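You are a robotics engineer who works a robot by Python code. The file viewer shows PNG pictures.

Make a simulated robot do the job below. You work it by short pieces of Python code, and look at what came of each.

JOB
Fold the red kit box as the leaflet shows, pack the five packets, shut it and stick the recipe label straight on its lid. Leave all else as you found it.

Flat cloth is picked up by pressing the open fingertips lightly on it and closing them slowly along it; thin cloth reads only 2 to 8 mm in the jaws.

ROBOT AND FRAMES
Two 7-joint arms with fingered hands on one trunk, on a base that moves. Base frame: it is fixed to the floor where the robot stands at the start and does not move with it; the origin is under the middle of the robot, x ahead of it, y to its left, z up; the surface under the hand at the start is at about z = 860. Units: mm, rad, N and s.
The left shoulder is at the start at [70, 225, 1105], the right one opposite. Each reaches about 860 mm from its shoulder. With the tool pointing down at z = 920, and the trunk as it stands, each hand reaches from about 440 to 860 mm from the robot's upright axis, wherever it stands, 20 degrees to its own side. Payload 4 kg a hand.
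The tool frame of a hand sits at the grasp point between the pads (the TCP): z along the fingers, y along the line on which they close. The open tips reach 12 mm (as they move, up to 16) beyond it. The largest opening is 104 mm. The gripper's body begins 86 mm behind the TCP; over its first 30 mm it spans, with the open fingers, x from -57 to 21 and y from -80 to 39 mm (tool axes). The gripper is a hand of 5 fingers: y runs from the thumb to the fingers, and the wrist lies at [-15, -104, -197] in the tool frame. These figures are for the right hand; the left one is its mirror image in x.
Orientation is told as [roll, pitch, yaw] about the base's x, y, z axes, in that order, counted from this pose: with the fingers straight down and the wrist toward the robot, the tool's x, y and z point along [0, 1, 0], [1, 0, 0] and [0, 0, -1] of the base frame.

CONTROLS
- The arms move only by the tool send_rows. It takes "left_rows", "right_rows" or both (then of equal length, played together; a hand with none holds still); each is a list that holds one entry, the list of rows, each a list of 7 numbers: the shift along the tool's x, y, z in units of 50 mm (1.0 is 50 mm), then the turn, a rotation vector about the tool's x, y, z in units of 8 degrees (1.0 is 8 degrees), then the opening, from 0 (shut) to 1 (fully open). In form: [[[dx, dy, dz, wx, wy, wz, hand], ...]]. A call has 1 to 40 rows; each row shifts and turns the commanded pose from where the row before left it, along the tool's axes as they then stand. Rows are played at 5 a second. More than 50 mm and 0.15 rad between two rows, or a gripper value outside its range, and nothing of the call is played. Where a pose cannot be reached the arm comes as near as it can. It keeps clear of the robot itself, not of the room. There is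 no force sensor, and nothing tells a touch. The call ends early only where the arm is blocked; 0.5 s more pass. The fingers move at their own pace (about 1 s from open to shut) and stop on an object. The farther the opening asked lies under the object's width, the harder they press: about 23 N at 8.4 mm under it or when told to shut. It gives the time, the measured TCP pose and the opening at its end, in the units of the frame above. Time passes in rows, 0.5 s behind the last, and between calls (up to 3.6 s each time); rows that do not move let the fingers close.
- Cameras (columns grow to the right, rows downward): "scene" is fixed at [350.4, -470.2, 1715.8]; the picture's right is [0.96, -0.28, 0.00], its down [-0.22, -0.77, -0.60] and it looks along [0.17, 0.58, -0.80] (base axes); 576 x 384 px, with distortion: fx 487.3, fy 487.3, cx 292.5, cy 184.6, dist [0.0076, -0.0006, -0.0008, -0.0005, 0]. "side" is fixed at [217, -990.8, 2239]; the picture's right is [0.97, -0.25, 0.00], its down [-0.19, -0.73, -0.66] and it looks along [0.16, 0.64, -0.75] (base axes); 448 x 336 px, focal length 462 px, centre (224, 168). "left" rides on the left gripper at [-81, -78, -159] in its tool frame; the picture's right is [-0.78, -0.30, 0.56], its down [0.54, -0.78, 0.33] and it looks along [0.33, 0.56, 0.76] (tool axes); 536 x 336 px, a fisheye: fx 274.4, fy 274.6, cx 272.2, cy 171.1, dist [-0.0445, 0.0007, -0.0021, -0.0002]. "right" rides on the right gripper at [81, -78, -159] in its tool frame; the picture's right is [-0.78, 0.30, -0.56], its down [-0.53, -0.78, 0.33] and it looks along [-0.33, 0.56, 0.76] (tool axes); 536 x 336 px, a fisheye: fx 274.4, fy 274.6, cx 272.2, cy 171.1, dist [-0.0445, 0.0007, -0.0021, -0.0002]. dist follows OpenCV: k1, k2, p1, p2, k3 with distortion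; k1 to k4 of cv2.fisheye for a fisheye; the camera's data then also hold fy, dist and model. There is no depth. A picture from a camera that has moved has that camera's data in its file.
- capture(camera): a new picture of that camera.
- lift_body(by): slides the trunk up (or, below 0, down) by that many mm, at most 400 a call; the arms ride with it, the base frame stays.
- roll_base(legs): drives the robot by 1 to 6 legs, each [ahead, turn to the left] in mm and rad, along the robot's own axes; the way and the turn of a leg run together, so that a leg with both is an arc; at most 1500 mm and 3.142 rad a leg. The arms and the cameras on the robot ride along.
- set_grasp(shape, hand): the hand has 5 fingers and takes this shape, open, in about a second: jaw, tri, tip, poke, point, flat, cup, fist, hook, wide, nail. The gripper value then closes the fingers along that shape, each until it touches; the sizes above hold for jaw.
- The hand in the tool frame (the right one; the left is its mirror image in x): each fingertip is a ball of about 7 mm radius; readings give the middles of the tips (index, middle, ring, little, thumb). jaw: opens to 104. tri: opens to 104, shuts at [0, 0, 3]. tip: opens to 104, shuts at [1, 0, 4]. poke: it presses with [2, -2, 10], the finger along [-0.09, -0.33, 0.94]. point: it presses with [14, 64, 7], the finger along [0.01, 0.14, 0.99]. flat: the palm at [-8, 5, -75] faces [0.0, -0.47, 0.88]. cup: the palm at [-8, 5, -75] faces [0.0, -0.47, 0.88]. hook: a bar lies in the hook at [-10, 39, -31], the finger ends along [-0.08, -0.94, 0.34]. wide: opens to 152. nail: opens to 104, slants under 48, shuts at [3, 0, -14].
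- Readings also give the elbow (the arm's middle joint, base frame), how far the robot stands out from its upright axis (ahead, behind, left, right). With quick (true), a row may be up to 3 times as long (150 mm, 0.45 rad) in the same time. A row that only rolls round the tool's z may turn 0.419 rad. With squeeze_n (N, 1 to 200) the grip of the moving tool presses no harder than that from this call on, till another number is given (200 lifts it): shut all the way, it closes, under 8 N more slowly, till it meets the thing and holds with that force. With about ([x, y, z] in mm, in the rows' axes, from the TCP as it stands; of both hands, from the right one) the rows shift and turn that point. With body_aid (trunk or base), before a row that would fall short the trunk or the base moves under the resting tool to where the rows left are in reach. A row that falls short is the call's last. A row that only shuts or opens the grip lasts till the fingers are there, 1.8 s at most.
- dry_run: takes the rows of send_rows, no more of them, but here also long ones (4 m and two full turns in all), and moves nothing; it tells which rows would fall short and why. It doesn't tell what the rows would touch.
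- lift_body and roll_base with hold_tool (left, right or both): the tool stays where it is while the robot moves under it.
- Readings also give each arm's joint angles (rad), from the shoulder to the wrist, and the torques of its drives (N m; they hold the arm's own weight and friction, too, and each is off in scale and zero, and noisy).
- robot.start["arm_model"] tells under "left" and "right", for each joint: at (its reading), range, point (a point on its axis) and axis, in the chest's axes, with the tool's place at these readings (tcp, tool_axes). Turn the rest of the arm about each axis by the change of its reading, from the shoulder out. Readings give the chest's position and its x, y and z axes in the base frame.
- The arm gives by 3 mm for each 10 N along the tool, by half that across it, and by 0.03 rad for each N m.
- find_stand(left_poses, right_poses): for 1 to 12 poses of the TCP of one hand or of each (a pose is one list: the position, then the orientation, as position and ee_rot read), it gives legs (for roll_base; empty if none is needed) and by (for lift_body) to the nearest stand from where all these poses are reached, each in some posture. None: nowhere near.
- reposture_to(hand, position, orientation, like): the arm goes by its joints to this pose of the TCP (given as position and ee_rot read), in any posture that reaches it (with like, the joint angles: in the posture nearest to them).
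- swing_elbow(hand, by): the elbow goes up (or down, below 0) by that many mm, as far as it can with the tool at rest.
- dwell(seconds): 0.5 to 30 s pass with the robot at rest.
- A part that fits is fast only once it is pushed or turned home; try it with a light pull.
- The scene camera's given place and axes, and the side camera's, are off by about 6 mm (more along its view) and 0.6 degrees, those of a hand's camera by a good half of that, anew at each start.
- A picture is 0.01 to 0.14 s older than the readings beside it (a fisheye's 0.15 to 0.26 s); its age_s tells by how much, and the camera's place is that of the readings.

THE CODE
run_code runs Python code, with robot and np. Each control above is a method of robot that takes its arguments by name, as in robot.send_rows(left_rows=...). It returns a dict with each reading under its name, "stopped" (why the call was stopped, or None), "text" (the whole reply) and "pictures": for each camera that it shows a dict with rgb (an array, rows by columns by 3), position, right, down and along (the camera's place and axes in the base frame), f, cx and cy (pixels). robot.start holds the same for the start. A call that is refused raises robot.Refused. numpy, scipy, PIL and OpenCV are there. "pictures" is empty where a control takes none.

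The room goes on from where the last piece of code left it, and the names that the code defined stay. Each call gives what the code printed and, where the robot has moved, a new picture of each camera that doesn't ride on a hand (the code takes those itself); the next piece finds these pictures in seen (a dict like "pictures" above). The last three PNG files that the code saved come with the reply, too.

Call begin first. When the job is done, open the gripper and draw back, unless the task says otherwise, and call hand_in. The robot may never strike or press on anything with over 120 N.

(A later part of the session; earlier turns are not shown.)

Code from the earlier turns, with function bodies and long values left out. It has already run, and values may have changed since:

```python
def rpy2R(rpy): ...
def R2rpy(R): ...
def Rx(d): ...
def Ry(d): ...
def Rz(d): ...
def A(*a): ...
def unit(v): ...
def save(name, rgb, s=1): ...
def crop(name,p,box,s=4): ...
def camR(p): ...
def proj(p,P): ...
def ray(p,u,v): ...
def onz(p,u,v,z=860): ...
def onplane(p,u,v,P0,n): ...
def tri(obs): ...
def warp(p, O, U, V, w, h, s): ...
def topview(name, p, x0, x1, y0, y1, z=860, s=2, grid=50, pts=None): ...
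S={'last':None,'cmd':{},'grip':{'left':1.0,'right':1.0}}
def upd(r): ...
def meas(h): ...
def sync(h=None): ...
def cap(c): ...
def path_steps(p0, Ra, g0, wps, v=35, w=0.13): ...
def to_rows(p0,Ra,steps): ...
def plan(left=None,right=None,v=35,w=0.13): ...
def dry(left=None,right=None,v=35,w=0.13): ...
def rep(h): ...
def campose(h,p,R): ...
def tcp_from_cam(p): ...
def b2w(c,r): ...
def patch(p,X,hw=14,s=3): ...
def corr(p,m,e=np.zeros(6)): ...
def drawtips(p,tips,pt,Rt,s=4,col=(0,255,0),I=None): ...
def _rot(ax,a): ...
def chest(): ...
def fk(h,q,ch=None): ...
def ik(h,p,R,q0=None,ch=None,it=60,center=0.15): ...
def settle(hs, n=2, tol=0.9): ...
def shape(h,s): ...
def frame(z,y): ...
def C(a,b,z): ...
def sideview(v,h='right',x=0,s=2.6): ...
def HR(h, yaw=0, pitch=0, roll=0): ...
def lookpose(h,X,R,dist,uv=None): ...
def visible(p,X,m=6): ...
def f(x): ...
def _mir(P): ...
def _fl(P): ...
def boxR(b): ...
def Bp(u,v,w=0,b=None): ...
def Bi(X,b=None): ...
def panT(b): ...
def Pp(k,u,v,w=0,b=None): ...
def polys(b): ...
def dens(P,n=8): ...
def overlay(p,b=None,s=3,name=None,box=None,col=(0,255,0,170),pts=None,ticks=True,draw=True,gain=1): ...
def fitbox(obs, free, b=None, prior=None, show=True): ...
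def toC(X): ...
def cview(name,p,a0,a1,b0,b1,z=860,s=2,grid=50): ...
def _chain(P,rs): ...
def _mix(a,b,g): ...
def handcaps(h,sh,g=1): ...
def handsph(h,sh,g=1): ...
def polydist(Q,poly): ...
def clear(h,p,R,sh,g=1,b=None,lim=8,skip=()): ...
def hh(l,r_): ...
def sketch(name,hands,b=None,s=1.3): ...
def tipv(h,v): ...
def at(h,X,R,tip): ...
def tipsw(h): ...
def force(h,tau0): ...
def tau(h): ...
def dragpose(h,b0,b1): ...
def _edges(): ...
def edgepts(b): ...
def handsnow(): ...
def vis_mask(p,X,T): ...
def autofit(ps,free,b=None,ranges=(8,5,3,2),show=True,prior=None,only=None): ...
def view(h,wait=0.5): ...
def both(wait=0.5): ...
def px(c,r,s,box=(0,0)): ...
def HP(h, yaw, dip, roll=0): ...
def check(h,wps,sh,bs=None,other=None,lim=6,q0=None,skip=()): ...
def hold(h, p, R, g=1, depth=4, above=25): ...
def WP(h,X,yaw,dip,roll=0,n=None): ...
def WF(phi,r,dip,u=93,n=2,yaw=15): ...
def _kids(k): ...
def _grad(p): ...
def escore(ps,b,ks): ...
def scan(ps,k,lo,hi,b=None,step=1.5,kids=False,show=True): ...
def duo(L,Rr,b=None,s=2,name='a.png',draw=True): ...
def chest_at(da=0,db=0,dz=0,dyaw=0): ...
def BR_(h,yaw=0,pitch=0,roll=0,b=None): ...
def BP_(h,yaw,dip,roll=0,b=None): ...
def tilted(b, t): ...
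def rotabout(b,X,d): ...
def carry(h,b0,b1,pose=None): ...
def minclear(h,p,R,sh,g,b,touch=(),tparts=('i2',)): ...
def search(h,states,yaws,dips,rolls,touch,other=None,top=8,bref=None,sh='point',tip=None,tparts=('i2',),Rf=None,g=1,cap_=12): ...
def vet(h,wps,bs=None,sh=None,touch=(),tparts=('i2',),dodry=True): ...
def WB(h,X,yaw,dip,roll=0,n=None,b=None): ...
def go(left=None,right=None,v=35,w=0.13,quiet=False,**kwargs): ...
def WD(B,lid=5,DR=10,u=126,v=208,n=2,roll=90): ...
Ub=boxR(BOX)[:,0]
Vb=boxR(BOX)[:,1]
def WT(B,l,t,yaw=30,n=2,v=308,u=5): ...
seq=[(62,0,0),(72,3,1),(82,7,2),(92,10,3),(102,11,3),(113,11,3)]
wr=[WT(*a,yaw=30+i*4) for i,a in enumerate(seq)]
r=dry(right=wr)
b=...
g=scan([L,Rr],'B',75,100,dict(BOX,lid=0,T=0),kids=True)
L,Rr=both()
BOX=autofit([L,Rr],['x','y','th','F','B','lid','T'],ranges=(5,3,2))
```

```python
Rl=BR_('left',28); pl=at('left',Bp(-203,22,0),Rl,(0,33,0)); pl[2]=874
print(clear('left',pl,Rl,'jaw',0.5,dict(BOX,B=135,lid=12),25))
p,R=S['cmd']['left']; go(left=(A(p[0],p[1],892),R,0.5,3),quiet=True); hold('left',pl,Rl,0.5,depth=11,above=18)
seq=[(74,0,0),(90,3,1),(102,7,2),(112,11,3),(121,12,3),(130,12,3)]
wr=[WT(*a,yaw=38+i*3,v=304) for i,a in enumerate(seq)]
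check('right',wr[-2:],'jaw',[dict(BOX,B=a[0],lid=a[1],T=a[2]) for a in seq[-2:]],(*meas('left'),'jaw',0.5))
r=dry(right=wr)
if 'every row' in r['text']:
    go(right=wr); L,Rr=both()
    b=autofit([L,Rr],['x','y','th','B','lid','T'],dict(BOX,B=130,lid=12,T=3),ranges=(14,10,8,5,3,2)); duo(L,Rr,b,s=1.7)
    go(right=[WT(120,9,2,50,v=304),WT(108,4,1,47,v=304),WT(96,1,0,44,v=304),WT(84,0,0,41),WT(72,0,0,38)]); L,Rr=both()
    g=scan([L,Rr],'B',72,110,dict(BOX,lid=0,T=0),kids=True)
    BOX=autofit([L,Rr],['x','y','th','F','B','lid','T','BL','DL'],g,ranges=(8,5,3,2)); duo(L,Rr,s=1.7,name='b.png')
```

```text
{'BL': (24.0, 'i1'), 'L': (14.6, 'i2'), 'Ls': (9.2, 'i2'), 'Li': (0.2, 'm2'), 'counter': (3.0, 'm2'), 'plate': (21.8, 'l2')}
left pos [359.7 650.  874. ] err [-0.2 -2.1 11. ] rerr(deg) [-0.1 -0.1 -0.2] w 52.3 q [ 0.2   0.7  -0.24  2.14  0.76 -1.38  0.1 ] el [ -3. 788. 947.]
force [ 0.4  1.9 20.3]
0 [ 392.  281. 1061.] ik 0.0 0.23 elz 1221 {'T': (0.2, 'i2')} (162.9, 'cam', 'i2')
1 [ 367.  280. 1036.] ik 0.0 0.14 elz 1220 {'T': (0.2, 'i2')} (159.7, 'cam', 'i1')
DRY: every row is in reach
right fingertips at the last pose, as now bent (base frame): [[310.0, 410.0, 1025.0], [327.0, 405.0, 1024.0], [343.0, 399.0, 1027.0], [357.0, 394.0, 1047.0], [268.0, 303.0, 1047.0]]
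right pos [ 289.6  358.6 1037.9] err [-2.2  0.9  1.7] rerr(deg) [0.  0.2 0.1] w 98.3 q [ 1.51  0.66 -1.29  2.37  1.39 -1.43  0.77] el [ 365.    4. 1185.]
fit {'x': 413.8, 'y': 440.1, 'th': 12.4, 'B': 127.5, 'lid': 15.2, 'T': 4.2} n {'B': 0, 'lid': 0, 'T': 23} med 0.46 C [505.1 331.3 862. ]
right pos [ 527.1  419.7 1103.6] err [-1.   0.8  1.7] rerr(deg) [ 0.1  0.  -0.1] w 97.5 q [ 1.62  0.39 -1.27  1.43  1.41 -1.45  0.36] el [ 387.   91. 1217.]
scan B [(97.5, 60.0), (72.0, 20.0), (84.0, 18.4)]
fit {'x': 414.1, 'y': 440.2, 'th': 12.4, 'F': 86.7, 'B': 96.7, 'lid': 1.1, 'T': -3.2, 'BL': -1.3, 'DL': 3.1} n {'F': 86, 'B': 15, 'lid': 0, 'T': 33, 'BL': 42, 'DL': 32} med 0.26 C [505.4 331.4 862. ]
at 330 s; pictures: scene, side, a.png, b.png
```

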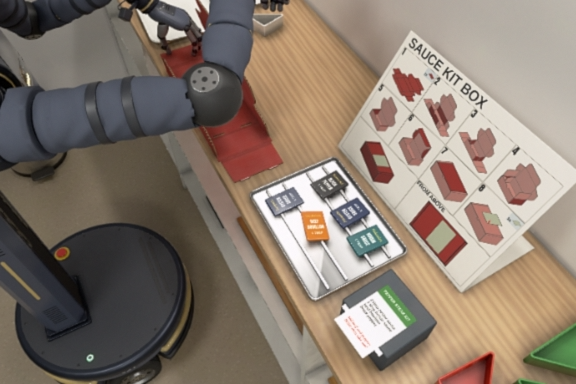

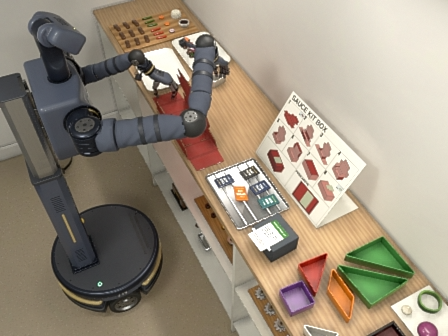

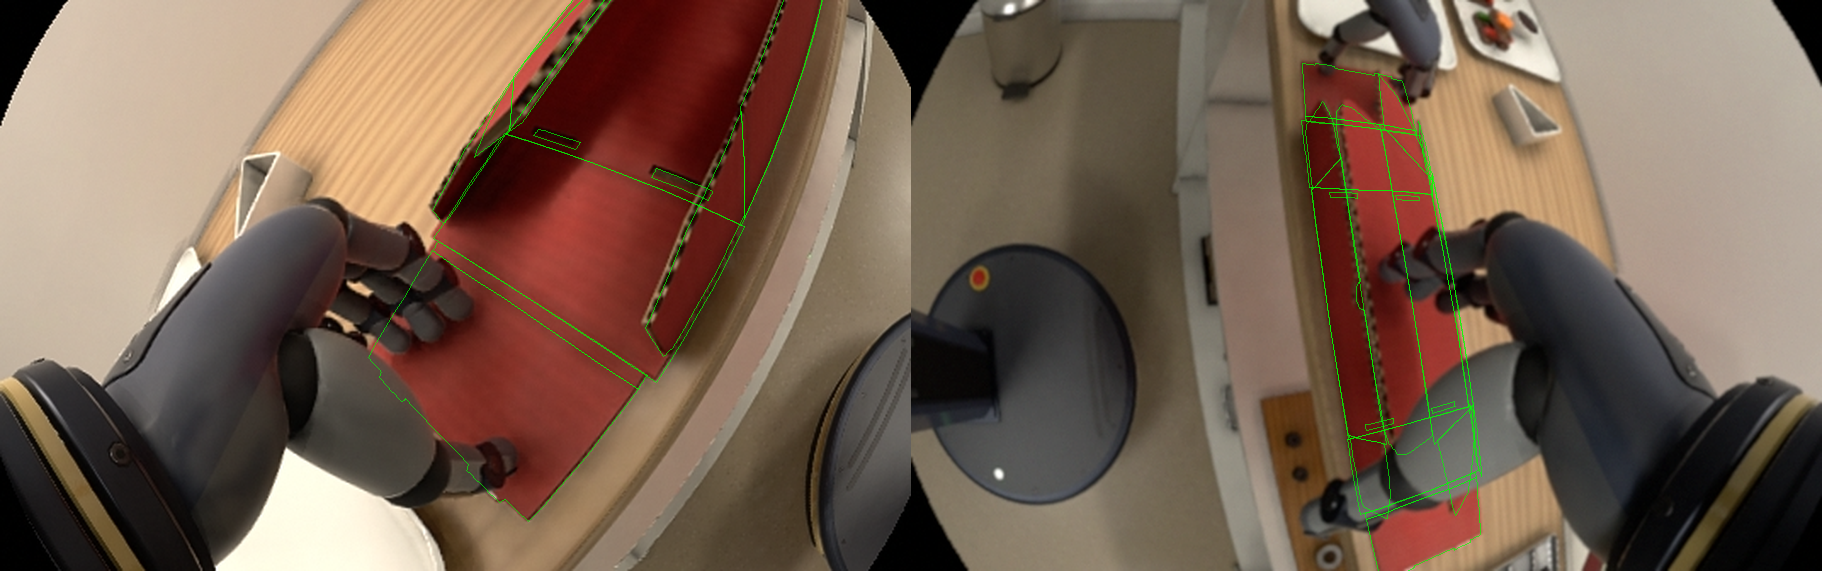

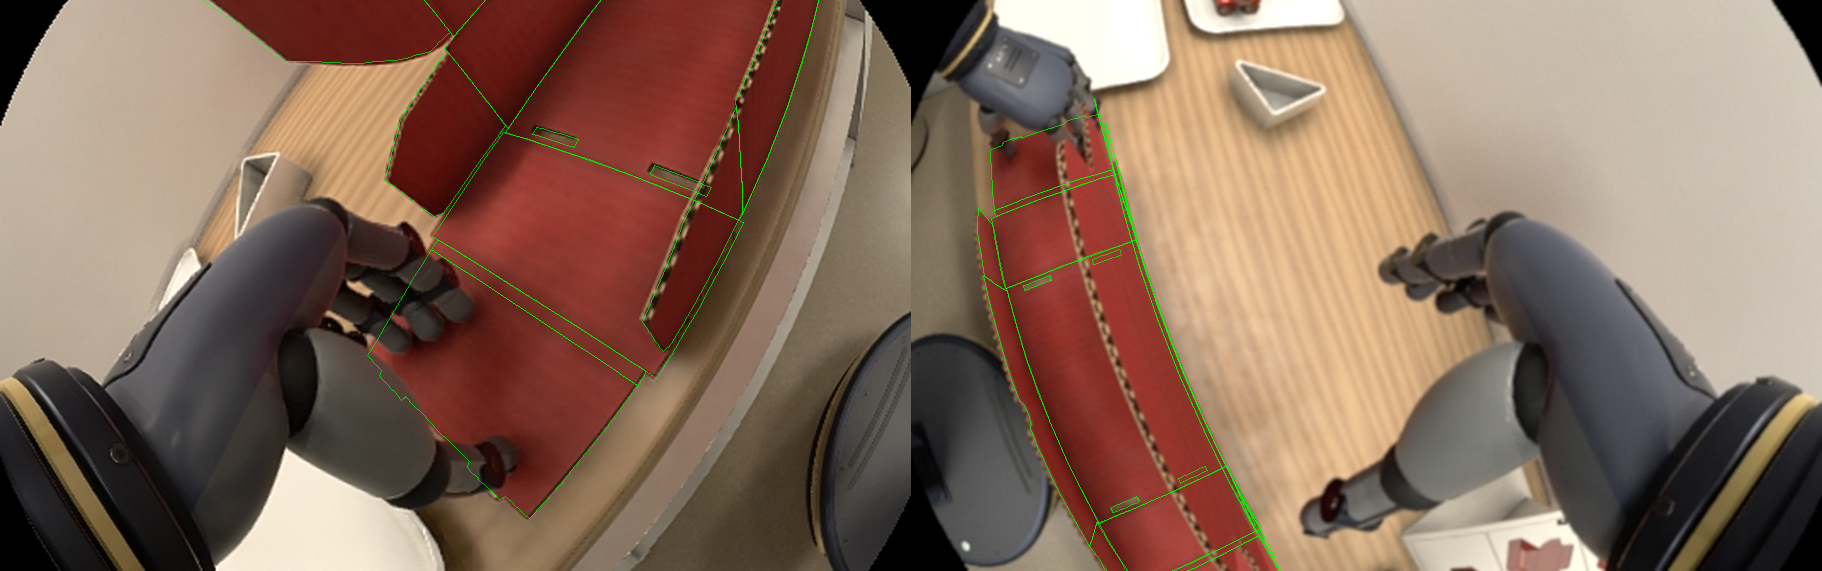

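```python
BOX.update(T=0,BL=0,DL=1,lid=0.5)
def WTh(B,n=2,dz=0):
    R=BR_('right',35,5); return (at('right',Pp('T',30,303,8.5,dict(BOX,B=B)),R,(0,-58,2))+A(0,0,dz),R,1,n)
p,R=S['cmd']['right']; wr=[(p+A(0,0,55),R,1),WTh(101,4,55),WTh(101,3)]
if vet('right',wr)>3:
    go(right=wr,quiet=True)
    for tB in (80,):
        go(right=[WTh(92),WTh(85),WTh(tB)],quiet=True); L,Rr=both()
        b=autofit([L,Rr],['B','lid'],dict(BOX,B=tB),ranges=(12,8,5,3,2))
        go(right=[WTh(88),WTh(94),WTh(102)],quiet=True); L,Rr=both()
        g=scan([L,Rr],'B',72,100,kids=True); BOX=autofit([L,Rr],['x','y','th','F','B','lid'],g,ranges=(5,3,2)); duo(L,Rr,s=1.7)
```

```text
vet right min (12.7, 'T:t1', 10) of 11 hands 220.7
fit {'B': 80.1, 'lid': 0.7} n {'B': 37, 'lid': 0} med 0.25 C [505.4 331.4 862. ]
scan B [(87.0, 70.2)]
fit {'x': 414.4, 'y': 439.7, 'th': 12.5, 'F': 86.8, 'B': 87.0, 'lid': 0.3} n {'F': 59, 'B': 39, 'lid': 0} med 0.25 C [505.6 330.8 862. ]
at 343 s; pictures: scene, side, a.png
```

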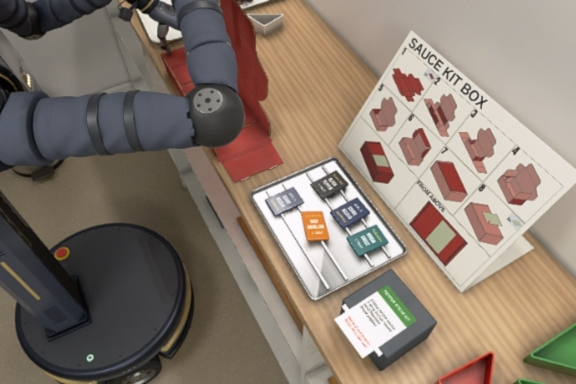

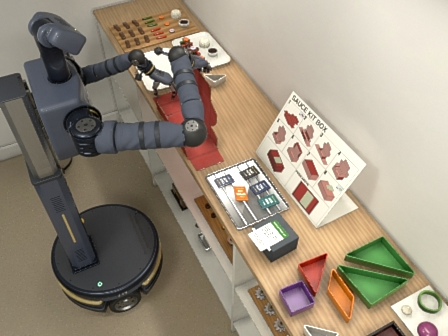

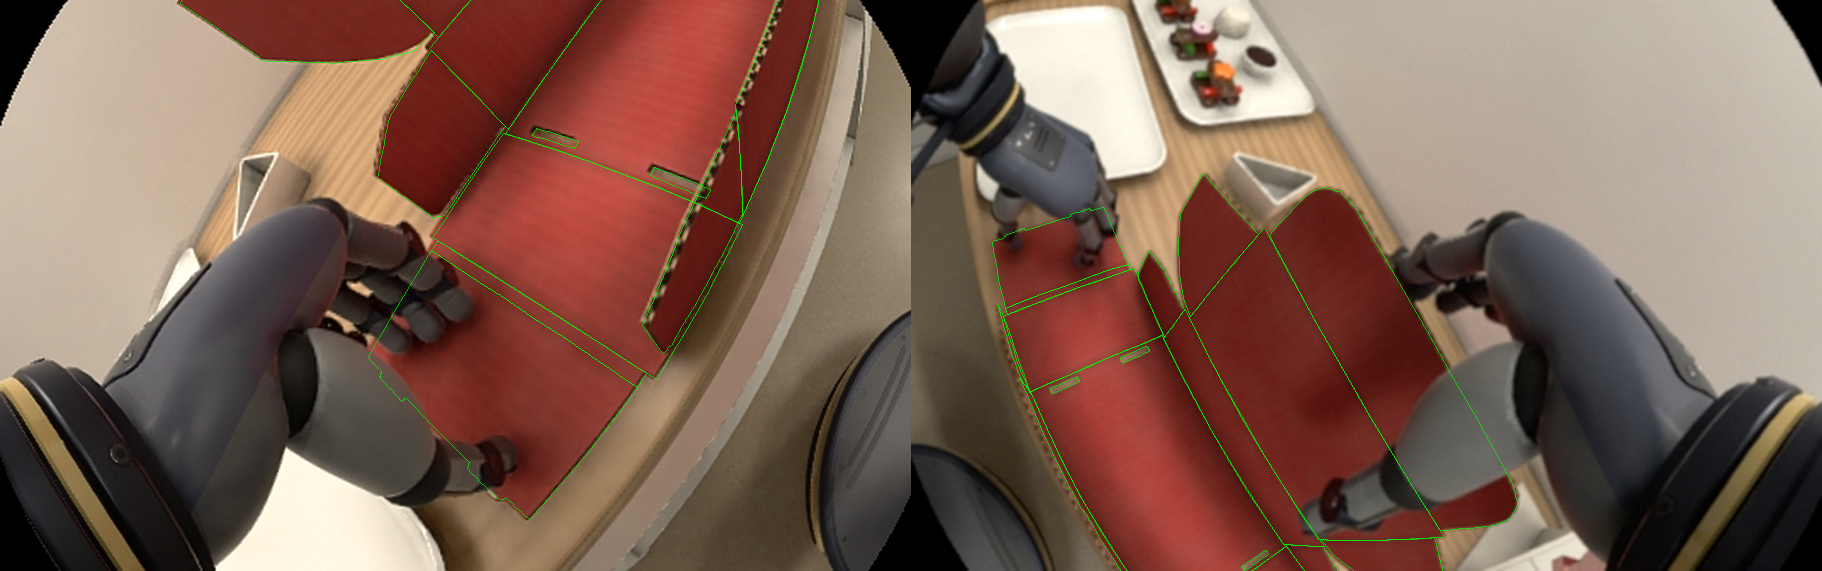

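```python
p,R=S['cmd']['right']; wr=[(p+A(0,0,60),R,1),(C(480,130,1130),HR('right',45,0),1),(C(470,90,1030),HR('right',55,10),1)]
if vet('right',wr)>3: go(right=wr,quiet=True); shape('right','point')
ALLT=('i2','m2','r2','t2','i1','m1','r1','t1')
def holdpose(h,u,v,yaw=85,b=None):
    R=BR_(h,yaw,0,0,b); p=Bp(u,v,0,b); p[2]=873.5; return p,R
pl,Rl=holdpose('left',-22,-18); print(clear('left',pl,Rl,'jaw',1,lim=25))
p,R=S['cmd']['left']; wl=[(A(p[0],p[1],900),R,0.5,2),(at('left',Bp(-215,-5,110),Rl,(0,33,0)),Rl,0.6),(pl+A(0,0,95),Rl,1),(pl+A(0,0,25),Rl,1)]
if vet('left',wl[1:2]+wl[2:],touch=('Li','Ls','L','counter'),tparts=ALLT)>-1:
    go(left=wl,quiet=True); hold('left',pl,Rl,1,depth=10)
oth=(*meas('left'),'jaw',1)
for k,sv in (('FR',-1),('BR',1)):
    b0=dict(BOX,FR=93) if k=='BR' else BOX
    for rng in ((-5,30,60),(60,90,110,128)):
        sts=[dict(b0,**{k:a}) for a in rng]; print(k,rng)
        search('right',[(b,Pp(k,153,sv*(67+24),-8,b)) for b in sts],range(30,121,15),range(30,76,15),range(-30,91,30),(k,),other=oth,top=4,bref=BOX)
```

```text
vet right min (7.2, 'T:i1', 0) of 27 hands 228.3
{'base': (-0.3, 'm2'), 'L': (20.4, 't2'), 'counter': (2.5, 'm2')}
vet left min (12.6, 'plate:t2', 2) of 31 hands 130.9
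left pos [390.6 454.7 871.5] err [-1.4 -2.6  8. ] rerr(deg) [-1.1 -0.8 -0.3] w 102.1 q [ 0.61  0.39 -0.7   1.82  1.12 -1.44 -0.58] el [133. 721. 949.]
force [-1.   3.4 18. ]
FR (-5, 30, 60)
yaw 30 dip 30 roll -30 clear 10.8 FR:i1 ikm 0.17 [-0.13  1.12 -0.53  2.26  0.01 -0.28  0.36] elz 1042
yaw 45 dip 30 roll -30 clear 10.7 FR:i1 ikm 0.33 [ 0.84  1.32 -1.53  2.09  0.99  0.12 -0.43] elz 1128
yaw 30 dip 30 roll 0 clear 10.3 FR:i1 ikm 0.16 [-0.31  0.95 -0.4   2.28 -0.11 -0.34  0.8 ] elz 1000
yaw 60 dip 30 roll -30 clear 9.1 FR:i1 ikm 0.51 [ 0.1   0.99 -0.42  1.89  2.02 -0.72 -1.72] elz 1009
FR (60, 90, 110, 128)
yaw 90 dip 30 roll -30 clear 10.7 FR:i1 ikm 0.58 [ 0.55  0.65 -0.6   1.45  1.99 -1.34 -1.9 ] elz 973
yaw 75 dip 30 roll 0 clear 10.1 Ri:m1 ikm 0.75 [ 0.25  0.81 -0.52  1.77  1.96 -0.88 -1.28] elz 972
yaw 90 dip 30 roll 0 clear 10.1 Ri:m1 ikm 0.68 [ 0.44  0.69 -0.56  1.52  2.01 -1.23 -1.42] elz 966
yaw 75 dip 45 roll 30 clear 9.3 FR:i1 ikm 0.5 [ 0.41  1.   -0.75  2.01  1.54 -0.74 -0.24] elz 1026
BR (-5, 30, 60)
yaw 120 dip 45 roll 30 clear 9.8 BR:i1 ikm 0.09 [ 1.    0.54 -0.95  0.91  1.96 -1.68 -1.29] elz 1048
yaw 120 dip 45 roll 60 clear 9.6 BR:t2 ikm 0.34 [ 0.92  0.66 -0.92  1.15  1.93 -1.56 -0.69] elz 1042
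yaw 105 dip 45 roll 30 clear 8.5 BR:i1 ikm 0.45 [ 0.81  0.7  -0.8   1.23  1.92 -1.45 -1.03] elz 1025
yaw 105 dip 45 roll 60 clear 7.6 BR:t2 ikm 0.57 [ 0.73  0.79 -0.77  1.43  1.87 -1.34 -0.43] elz 1024
BR (60, 90, 110, 128)
yaw 75 dip 30 roll 0 clear 10.0 Ri:m1 ikm 0.86 [ 0.39  0.7  -0.53  1.57  1.93 -0.98 -1.29] elz 962
yaw 90 dip 30 roll 0 clear 10.0 Ri:m1 ikm 0.58 [ 0.59  0.58 -0.58  1.28  1.98 -1.32 -1.47] elz 970
yaw 75 dip 30 roll -30 clear 9.1 BR:i1 ikm 0.78 [ 0.5   0.67 -0.56  1.5   1.93 -1.11 -1.78] elz 970
yaw 90 dip 45 roll 90 clear 8.9 FR:t2 ikm 0.63 [ 0.56  0.84 -0.72  1.88  1.47 -1.07  0.69] elz 1008
at 357 s; pictures: scene, side
```

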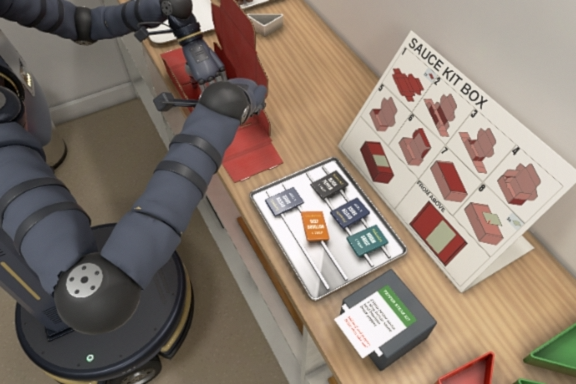

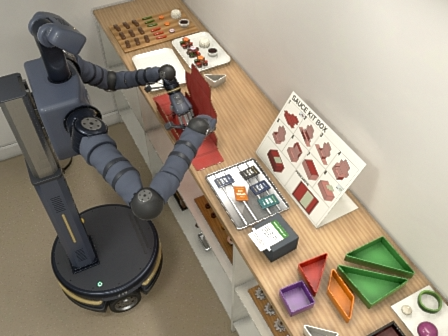

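```python
PT=tuple(S['last']['right_fingertips'][0]); print(PT)
def WK(h,k,a,yaw,dip,roll,r=47,hh_=24,n=2,b=None,off=-8.5):
    b=dict(BOX if b is None else b); b[k]=a; su=1 if k[1]=='R' else -1; sv=-1 if k[0]=='F' else 1
    return WB(h,Pp(k,su*(105.5+r),sv*(67+hh_),off,b),yaw,dip,roll,n,BOX)
def runseq(h,k,seq,touch=None,lim=2,**kw):
    wps=[WK(h,k,*a,**kw) for a in seq]; o='left' if h=='right' else 'right'
    m=min(minclear(h,w[0],w[1],'point',1,dict(BOX,**{k:max(a[0],BOX.get(k,0))}),(k,)) for w,a in zip(wps,seq)); print('clear',m)
    return wps,m[0]
seq=[(-14,55,35,0),(10,55,35,0),(30,58,35,0),(50,62,35,0),(70,68,35,0),(90,74,35,0),(108,78,35,0),(125,80,35,0)]
wps,m=runseq('right','FR',seq)
w0=wps[0]; pre=[(w0[0]+Ub*25-Vb*15+A(0,0,60),w0[1],1),(w0[0],w0[1],1)]
if m>2 and vet('right',pre)>2:
    go(right=pre); settle('right'); go(right=wps[1:5]); L,Rr=both()
    b=autofit([L,Rr],['x','y','th','F','FR'],dict(BOX,FR=68,F=90),ranges=(12,8,5,3,2)); duo(L,Rr,b,s=1.7)
```

```text
(14.4, 61.5, -0.5)
clear (7.6550337276405145, 'FR:i1')
vet right min (9.6, 'FR:i2', 14) of 15 hands 117.3
right pos [353.2 221.1 854.1] err [-0.5  0.9 -0.5] rerr(deg) [-0.1 -0.1 -0. ] w 0.0 q [-0.42  0.76  0.07  2.17  1.57 -0.78 -0.97] el [  24. -108.  967.]
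right pos [422.4 252.1 859.2] err [ 1.1 -0.1  1.2] rerr(deg) [ 0.1 -0.1 -0. ] w 95.9 q [ 0.05  0.73 -0.17  1.87  1.7  -1.03 -1.09] el [136. -80. 949.]
fit {'x': 414.1, 'y': 441.1, 'th': 12.7, 'F': 90.4, 'FR': 70.9} n {'F': 117, 'FR': 35} med 0.29 C [505.7 332.2 862. ]
at 367 s; pictures: scene, side, a.png
```

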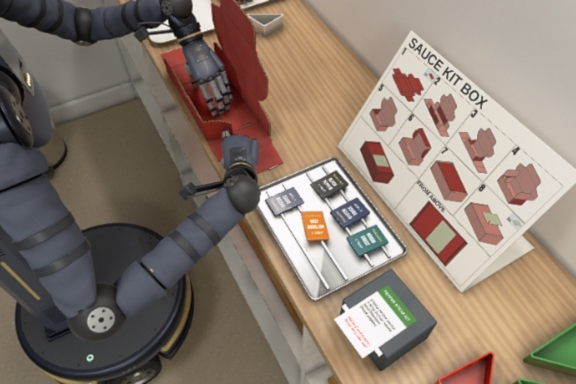

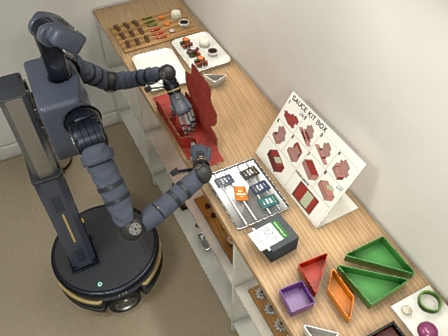

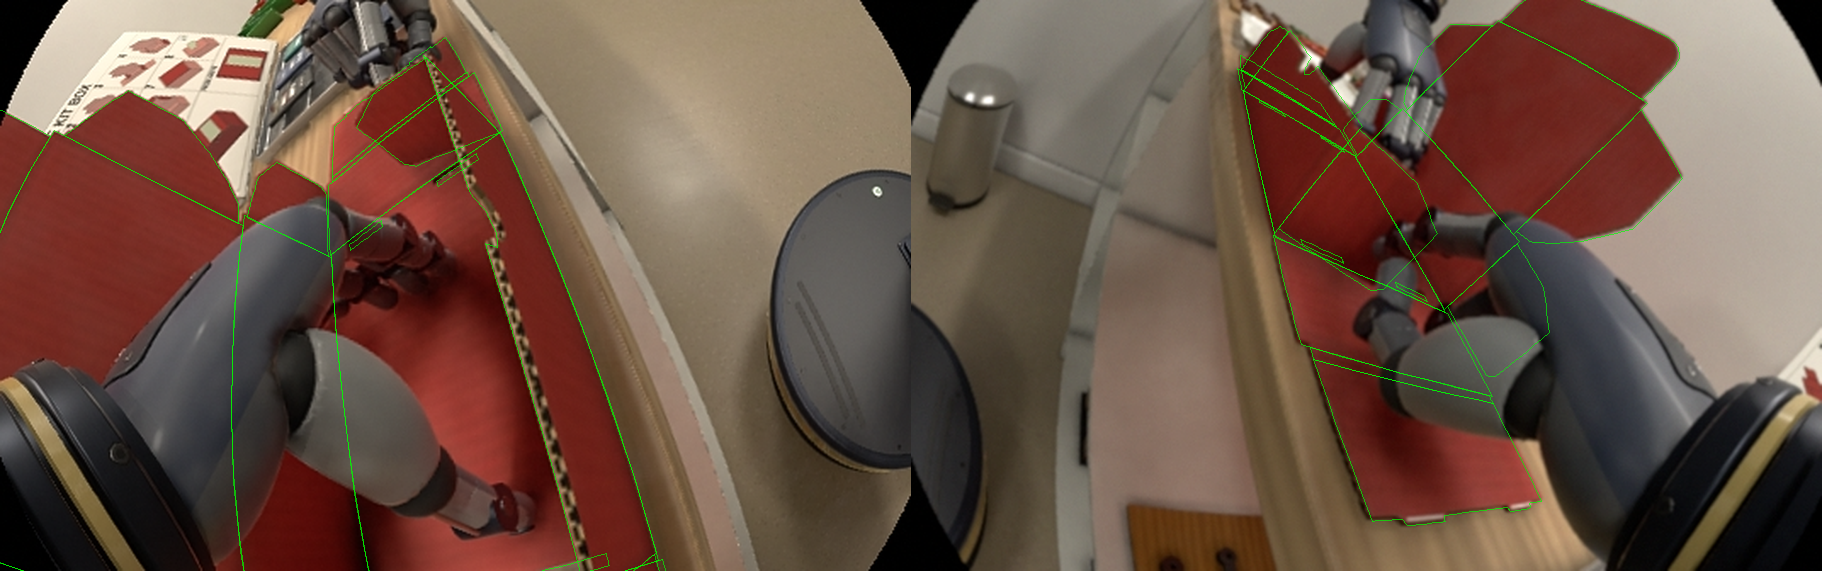

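```python
go(right=wps[5:]); L,Rr=both()
b=autofit([L,Rr],['x','y','th','F','FR'],dict(b,FR=124),ranges=(8,5,3,2)); duo(L,Rr,b,s=1.7)
go(right=[wps[6],wps[5],wps[4],WK('right','FR',62,68,35,0,off=-20)]); L,Rr=both()
g=scan([L,Rr],'FR',65,115,b); BOX=autofit([L,Rr],['x','y','th','F','FR','B'],g,ranges=(5,3,2)); duo(L,Rr,s=1.7,name='b.png')
```

```text
right pos [426.5 298.6 861.7] err [1.3 0.6 3.5] rerr(deg) [-0.2 -0.1 -0.1] w 0.0 q [ 0.26  0.64 -0.32  1.74  1.71 -1.19 -1.16] el [185. -40. 940.]
fit {'x': 414.3, 'y': 440.2, 'th': 12.7, 'F': 87.4, 'FR': 125.3} n {'F': 115, 'FR': 46} med 0.27 C [505.7 331.3 862. ]
right pos [416.3 235.8 859.3] err [0.5 0.9 1.8] rerr(deg) [ 0.  -0.2  0.2] w 96.0 q [ 0.    0.76 -0.12  1.87  1.74 -1.05 -1.13] el [125. -88. 950.]
scan FR [(92.0, 18.8)]
fit {'x': 414.3, 'y': 440.5, 'th': 12.8, 'F': 87.2, 'FR': 91.3, 'B': 87.3} n {'F': 117, 'FR': 39, 'B': 3} med 0.27 C [505.7 331.6 862. ]
at 378 s; pictures: scene, side, a.png, b.png
```

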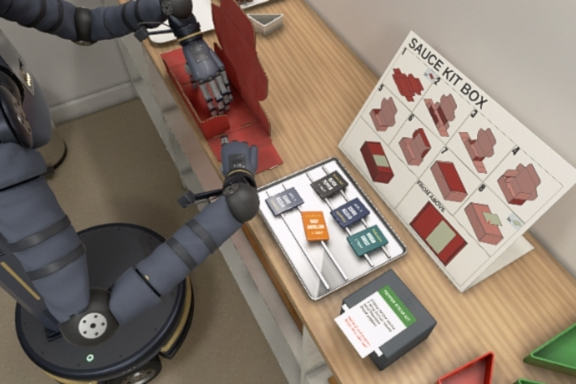

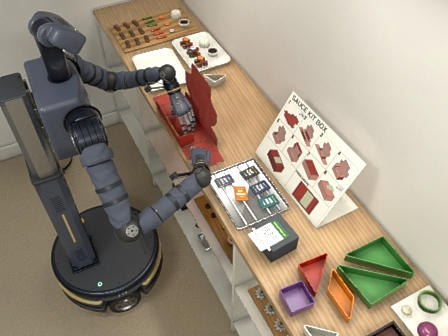

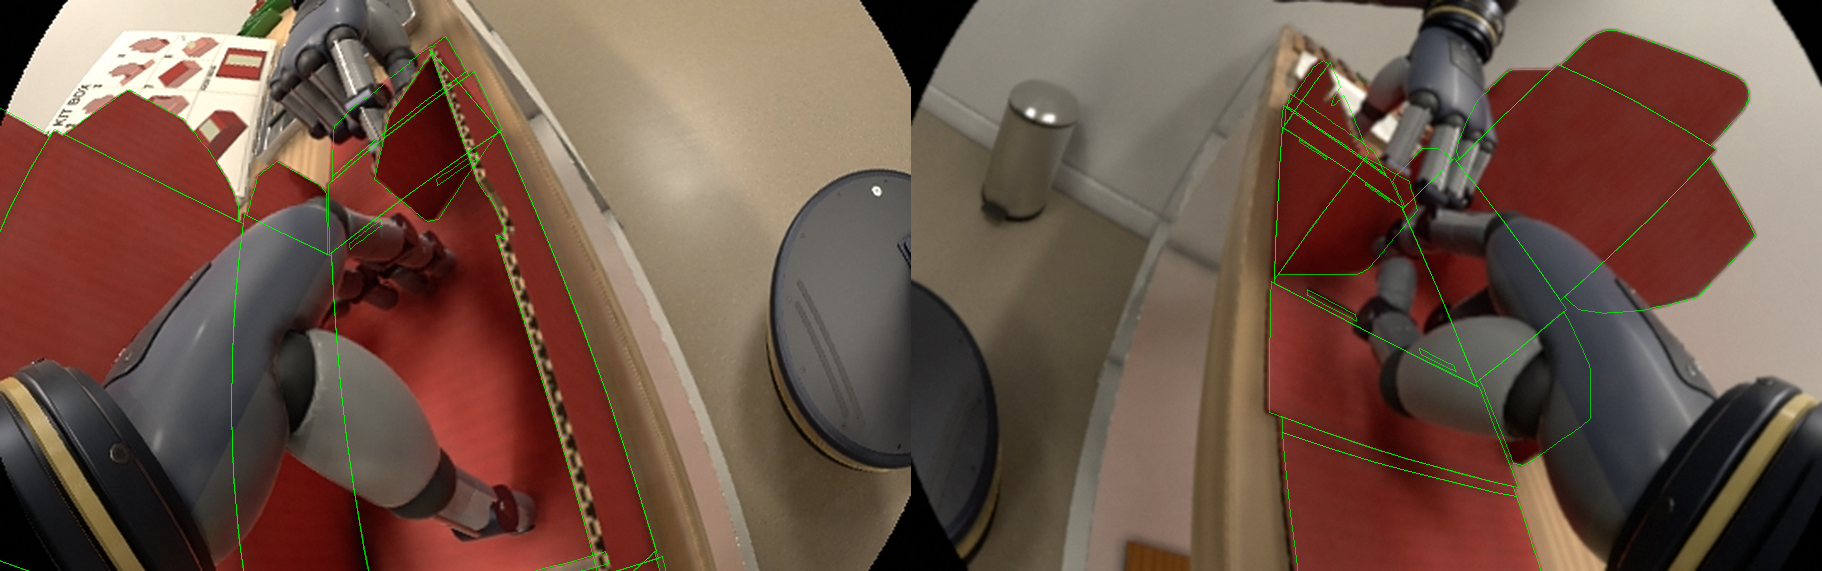

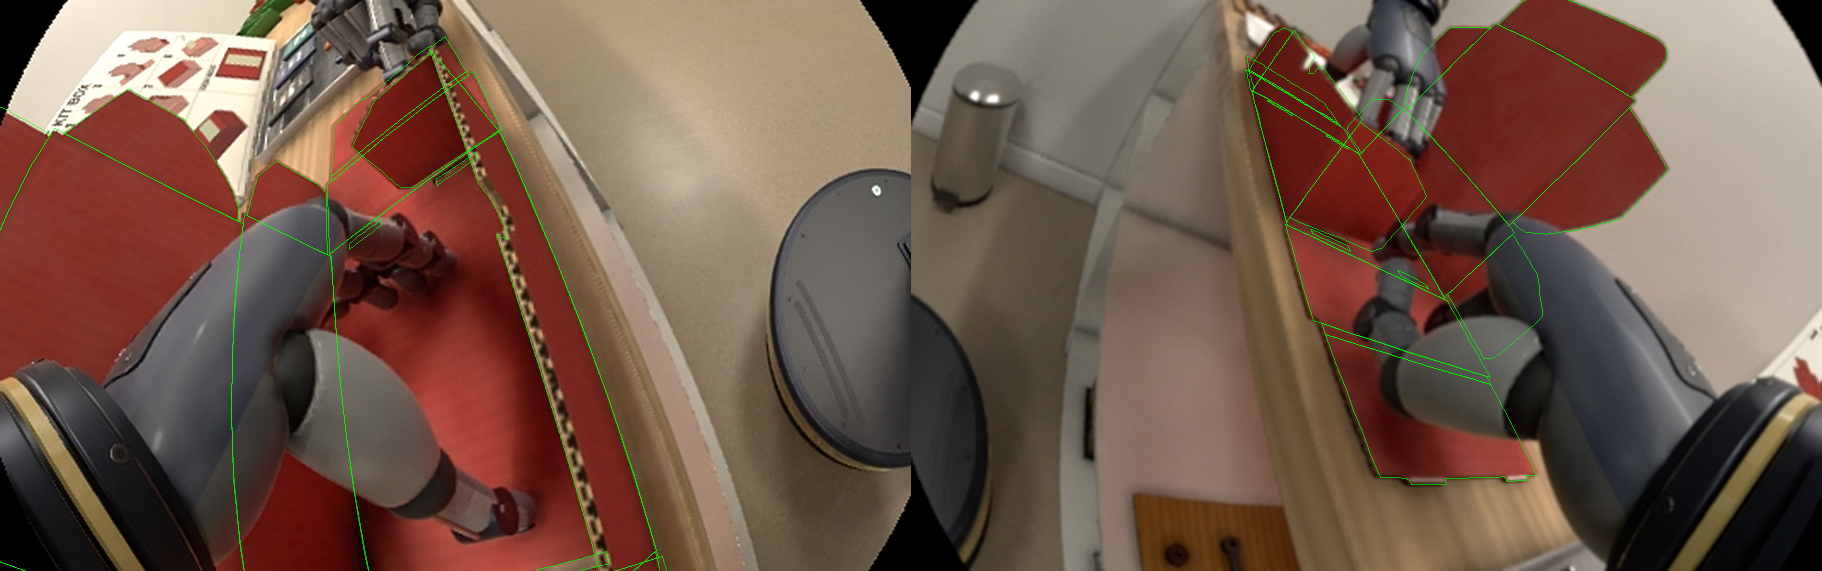

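```python
seq=[(-14,102,42,30),(10,102,42,30),(30,100,42,25),(50,96,40,20),(70,90,37,10),(90,85,35,0),(108,80,35,0),(126,78,35,0)]
wps,m=runseq('right','BR',seq)
w0=wps[0]; p,R=S['cmd']['right']
pre=[(p+Ub*55+A(0,0,15),R,1),(w0[0]+Ub*45+A(0,0,10),w0[1],1),(w0[0],w0[1],1)]
if m>2 and vet('right',pre)>2:
    go(right=pre); settle('right'); go(right=wps[1:]); L,Rr=both()
    b=autofit([L,Rr],['x','y','th','B','BR','FR'],dict(BOX,BR=124),ranges=(8,5,3,2)); duo(L,Rr,b,s=1.7)
    go(right=[wps[6],wps[5],WK('right','BR',80,85,35,0,off=-35)]); L,Rr=both()
    g=scan([L,Rr],'BR',65,115,b); BOX=autofit([L,Rr],['x','y','th','F','FR','B','BR'],g,ranges=(5,3,2)); duo(L,Rr,s=1.7,name='b.png')
```

```text
clear (10.346289958211813, 'BR:i1')
vet right min (12.8, 'BR:i2', 14) of 17 hands 107.6
right pos [545.4 257.2 865.5] err [2.7 0.6 3.8] rerr(deg) [-0.2  0.1  0.1] w 96.0 q [ 0.88  0.46 -0.53  0.84  1.7  -1.65 -1.15] el [ 328.   43. 1018.]
right pos [471.8 309.6 856.7] err [-0.9 -0.4 -1.1] rerr(deg) [-0.2 -0.   0.2] w 96.0 q [ 0.39  0.58 -0.37  1.57  1.7  -1.2  -1.19] el [213. -16. 943.]
fit {'x': 412.3, 'y': 440.5, 'th': 11.7, 'B': 90.5, 'BR': 131.0, 'FR': 94.8} n {'B': 2, 'BR': 7, 'FR': 48} med 0.26 C [503.7 332.  862. ]
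right pos [495.  250.9 857.9] err [-0.8 -0.2  0.3] rerr(deg) [-0.1  0.   0.2] w 0.0 q [ 0.5   0.61 -0.35  1.34  1.82 -1.43 -1.39] el [243. -24. 961.]
scan BR [(99.5, 10.0), (110.0, 3.8), (89.0, 3.6)]
fit {'x': 411.1, 'y': 440.4, 'th': 11.8, 'F': 87.1, 'FR': 93.7, 'B': 90.3, 'BR': 100.7} n {'F': 90, 'FR': 52, 'B': 2, 'BR': 26} med 0.25 C [502.5 332.3 862. ]
at 395 s; pictures: scene, side, a.png, b.png
```

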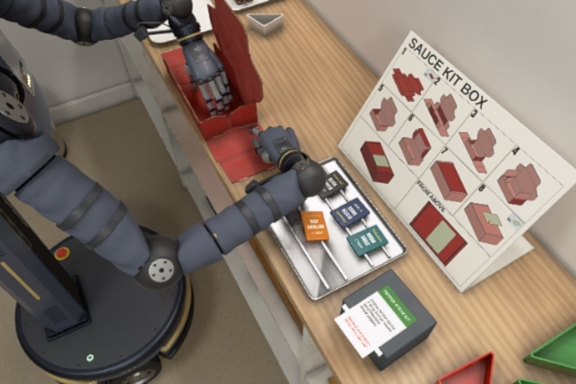

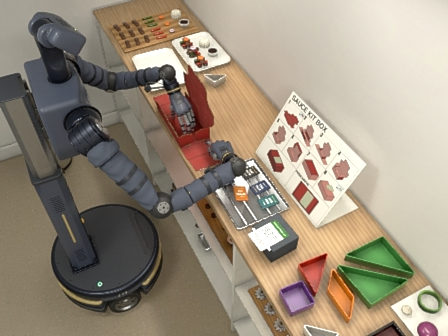

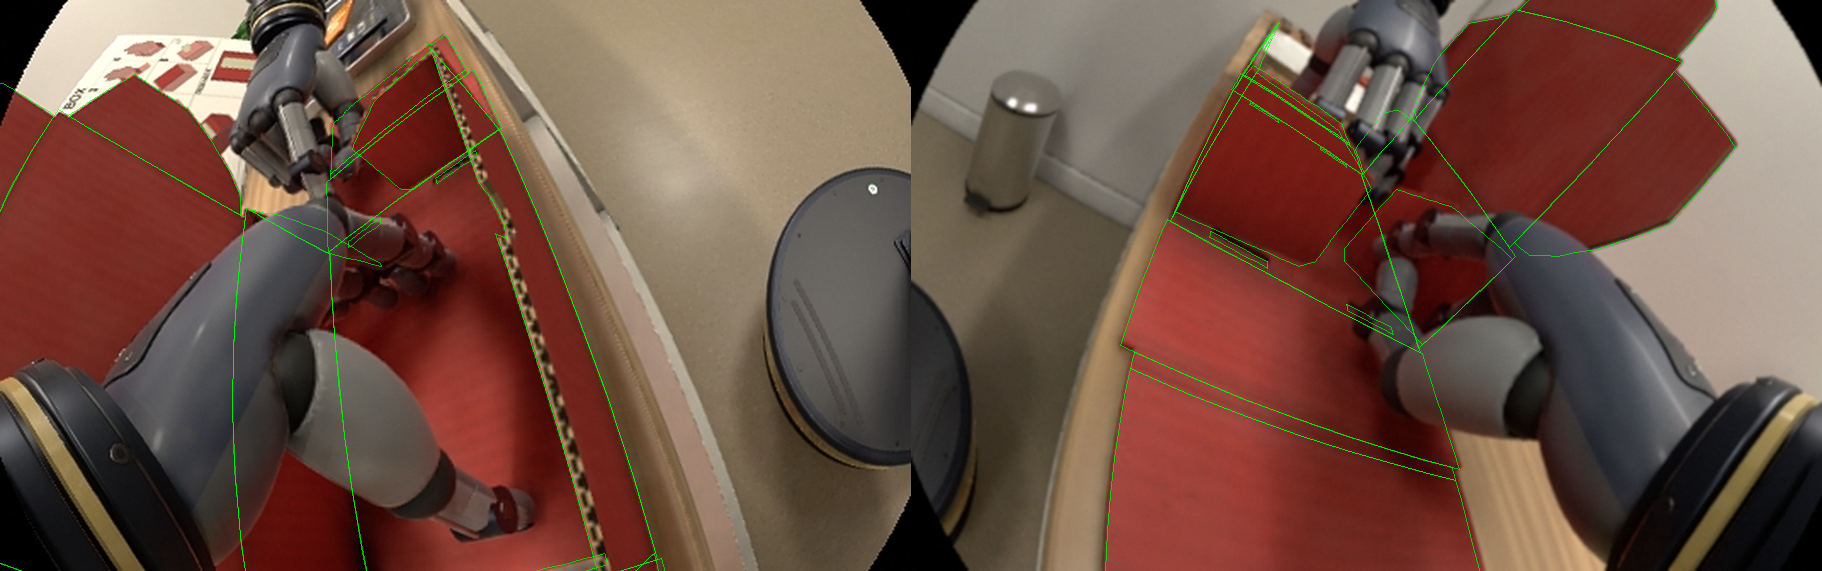

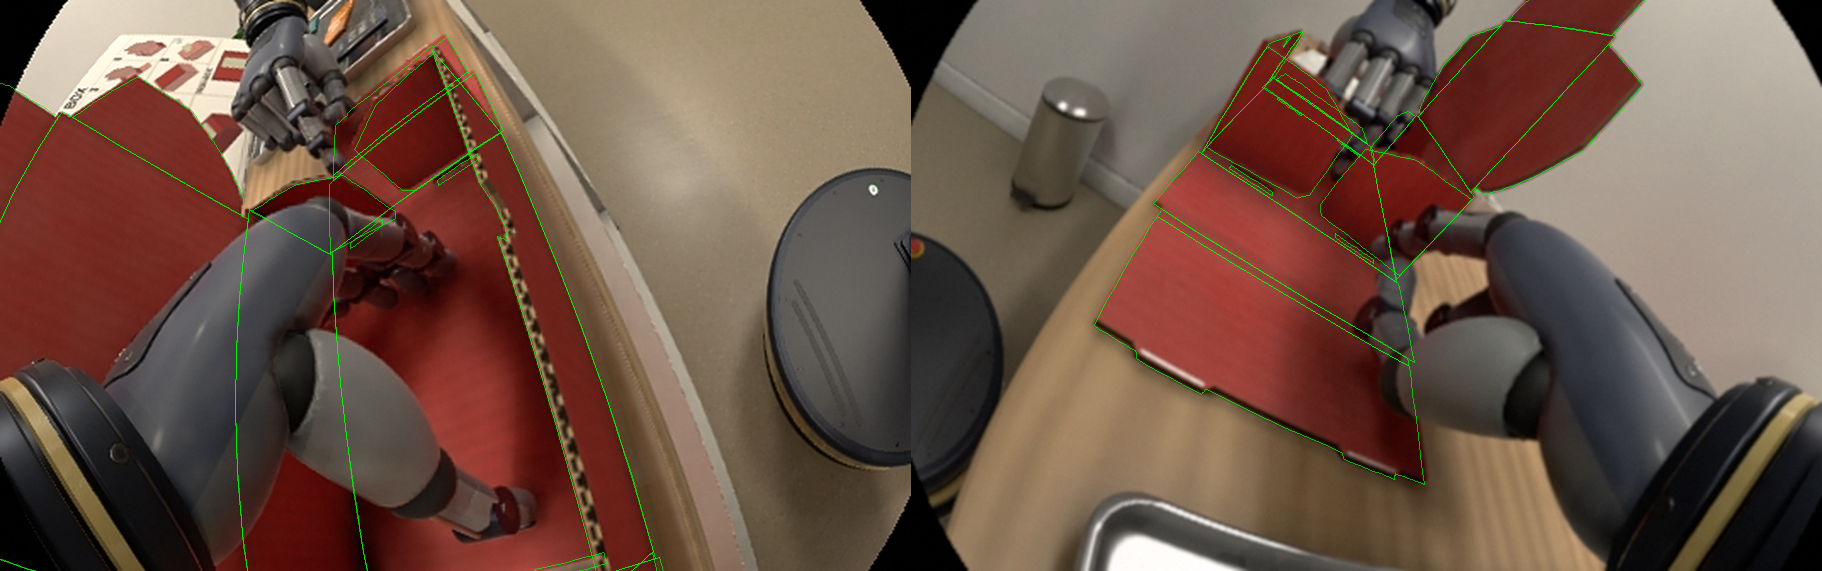

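```python
p,R=S['cmd']['right']; wr=[(p+Ub*30-Vb*10+A(0,0,40),R,1),(Bp(215,-30,140),BR_('right',70,15),1)]
if vet('right',wr)>3: go(right=wr,quiet=True); shape('right','jaw')
p,R=S['cmd']['left']; wl=[(A(p[0],p[1],895),R,1,2),(A(p[0],p[1],965)-Vb*12,R,1),(Bp(-230,-50,130),BR_('left',60,15),1)]
if vet('left',wl,touch=('base','counter'),tparts=ALLT)>0: go(left=wl,quiet=True); shape('left','point')
pr,Rr_=holdpose('right',22,-20); print(clear('right',pr,Rr_,'jaw',1,lim=25))
wr=[(pr+A(0,0,100)-Vb*8,Rr_,1),(pr+A(0,0,25),Rr_,1)]
if vet('right',wr)>3:
    go(right=wr,quiet=True); hold('right',pr,Rr_,1,depth=10)
    L,Rr=both(); BOX=autofit([L,Rr],['x','y','th','F','FR','B','BR','FL','BL'],ranges=(5,3,2)); duo(L,Rr,s=1.7); print(S['last']['left_fingertips'])
```

```text
vet right min (26.3, 'Ri:m1', 0) of 13 hands 102.3
vet left min (23.2, 'lid:l0', 1) of 22 hands 104.2
{'base': (-0.3, 'm2'), 'F': (24.1, 't0'), 'FR': (12.9, 't1'), 'BR': (24.6, 't2'), 'R': (20.4, 't2'), 'counter': (2.5, 'm2')}
vet right min (12.6, 'FR:t1', 18) of 19 hands 117.2
right pos [395.3 415.2 871.9] err [-0.7  0.4  8.4] rerr(deg) [ 1.5 -0.2  0.2] w 100.3 q [ 0.73  0.46 -0.88  1.81  1.2  -1.31 -0.52] el [293.  43. 974.]
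force [ 1.3 -1.9 18.3]
fit {'x': 412.9, 'y': 441.3, 'th': 11.8, 'F': 85.2, 'FR': 93.6, 'B': 90.5, 'BR': 99.6, 'FL': -0.8, 'BL': -0.3} n {'F': 104, 'FR': 15, 'B': 9, 'BR': 3, 'FL': 44, 'BL': 15} med 0.29 C [504.5 332.7 862. ]
[[-14.8, 63.1, 0.3], [9.4, -7.2, -57.8], [25.0, -10.1, -61.9], [36.3, -10.2, -66.4], [-18.3, 31.5, -28.1]]
at 411 s; pictures: scene, side, a.png
```

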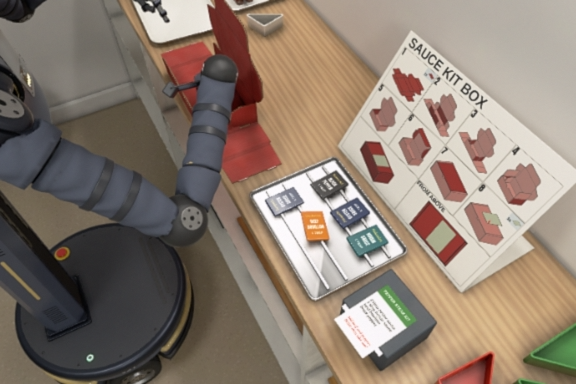

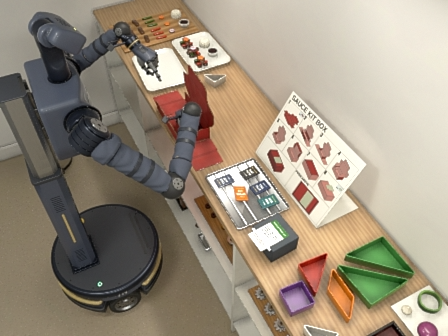

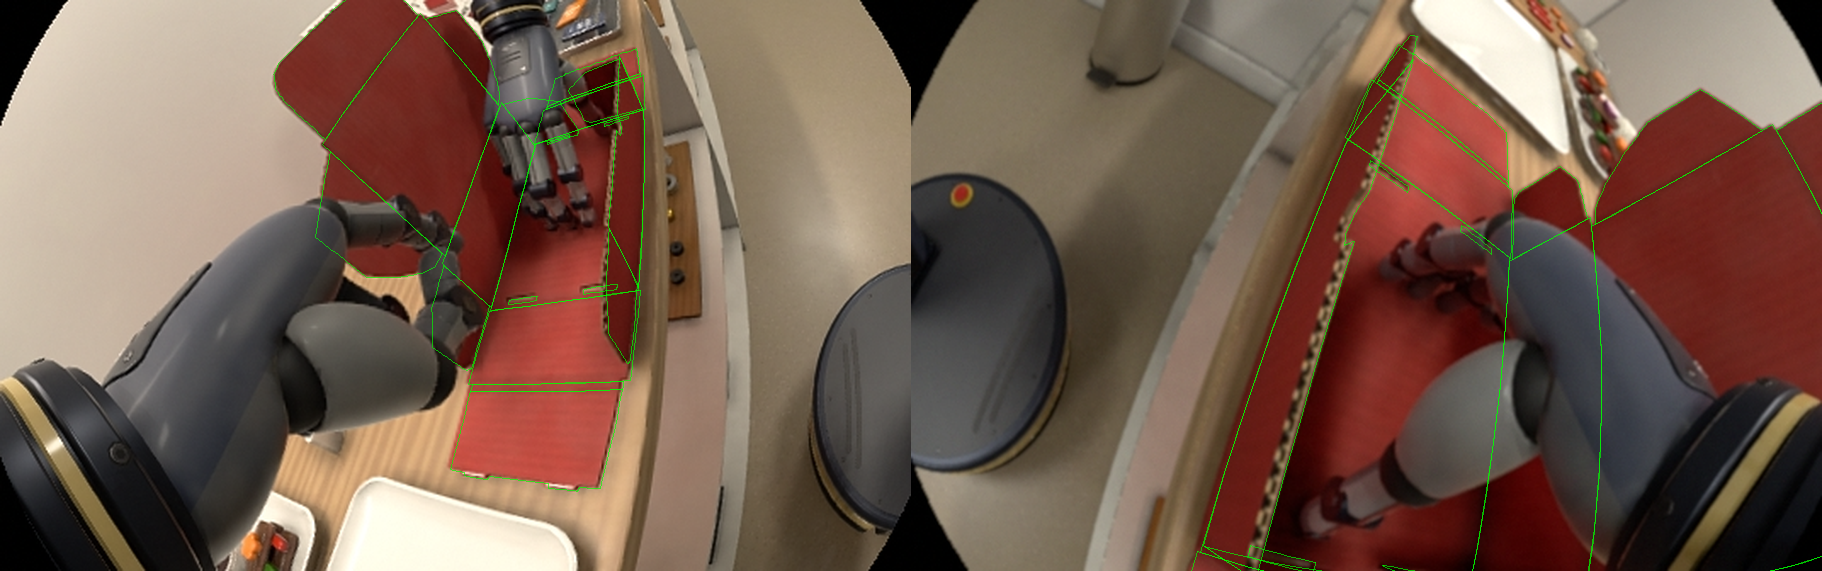

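```python
PT=(14.8,63,0.3); Ub=boxR(BOX)[:,0]; Vb=boxR(BOX)[:,1]
seq=[(-14,55,37,0),(10,55,37,0),(30,58,37,0),(50,62,37,0),(70,68,37,0),(90,74,37,0),(108,78,37,0),(125,80,37,0)]
wps,m=runseq('left','FL',seq)
w0=wps[0]; pre=[(w0[0]-Ub*25-Vb*15+A(0,0,70),w0[1],1),(w0[0],w0[1],1)]
if m>2 and vet('left',pre)>2:
    go(left=pre); settle('left'); go(left=wps[1:]); L,Rr=both()
    b=autofit([L,Rr],['x','y','th','F','FL'],dict(BOX,FL=124),ranges=(8,5,3,2)); duo(L,Rr,b,s=1.7)
    go(left=[wps[6],wps[5],wps[4],WK('left','FL',62,68,37,0,off=-20)]); L,Rr=both()
    g=scan([L,Rr],'FL',65,115,b); BOX=autofit([L,Rr],['x','y','th','F','FL','B'],g,ranges=(5,3,2)); duo(L,Rr,s=1.7,name='b.png')
```

```text
clear (7.9326262374883285, 'FL:i1')
vet left min (9.5, 'FL:i2', 12) of 13 hands 117.5
left pos [264.2 617.3 858.3] err [-0.6 -1.1  2.3] rerr(deg) [-0.1 -0.1 -0.4] w 0.1 q [-0.39  0.43  0.3   2.19  1.43 -1.18 -0.98] el [-150.  689.  910.]
left pos [363.  575.  859.4] err [ 0.  -2.5 -1.8] rerr(deg) [-0.2  0.2 -0.4] w 96.0 q [ 0.18  0.48 -0.08  1.75  1.55 -1.42 -1.14] el [ 11. 732. 909.]
fit {'x': 412.6, 'y': 441.5, 'th': 11.6, 'F': 87.9, 'FL': 124.9} n {'F': 120, 'FL': 46} med 0.26 C [504.2 333.  862. ]
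left pos [326.8 631.6 858. ] err [-1.1  0.7 -2.3] rerr(deg) [-0.  -0.1 -0.3] w 0.0 q [-0.04  0.55  0.12  1.89  1.56 -1.32 -1.1 ] el [-58. 742. 911.]
scan FL [(90.5, 21.2)]
fit {'x': 412.4, 'y': 441.3, 'th': 11.5, 'F': 87.1, 'FL': 91.6, 'B': 90.1} n {'F': 119, 'FL': 52, 'B': 3} med 0.25 C [504.  332.9 862. ]
at 425 s; pictures: scene, side, a.png, b.png
```

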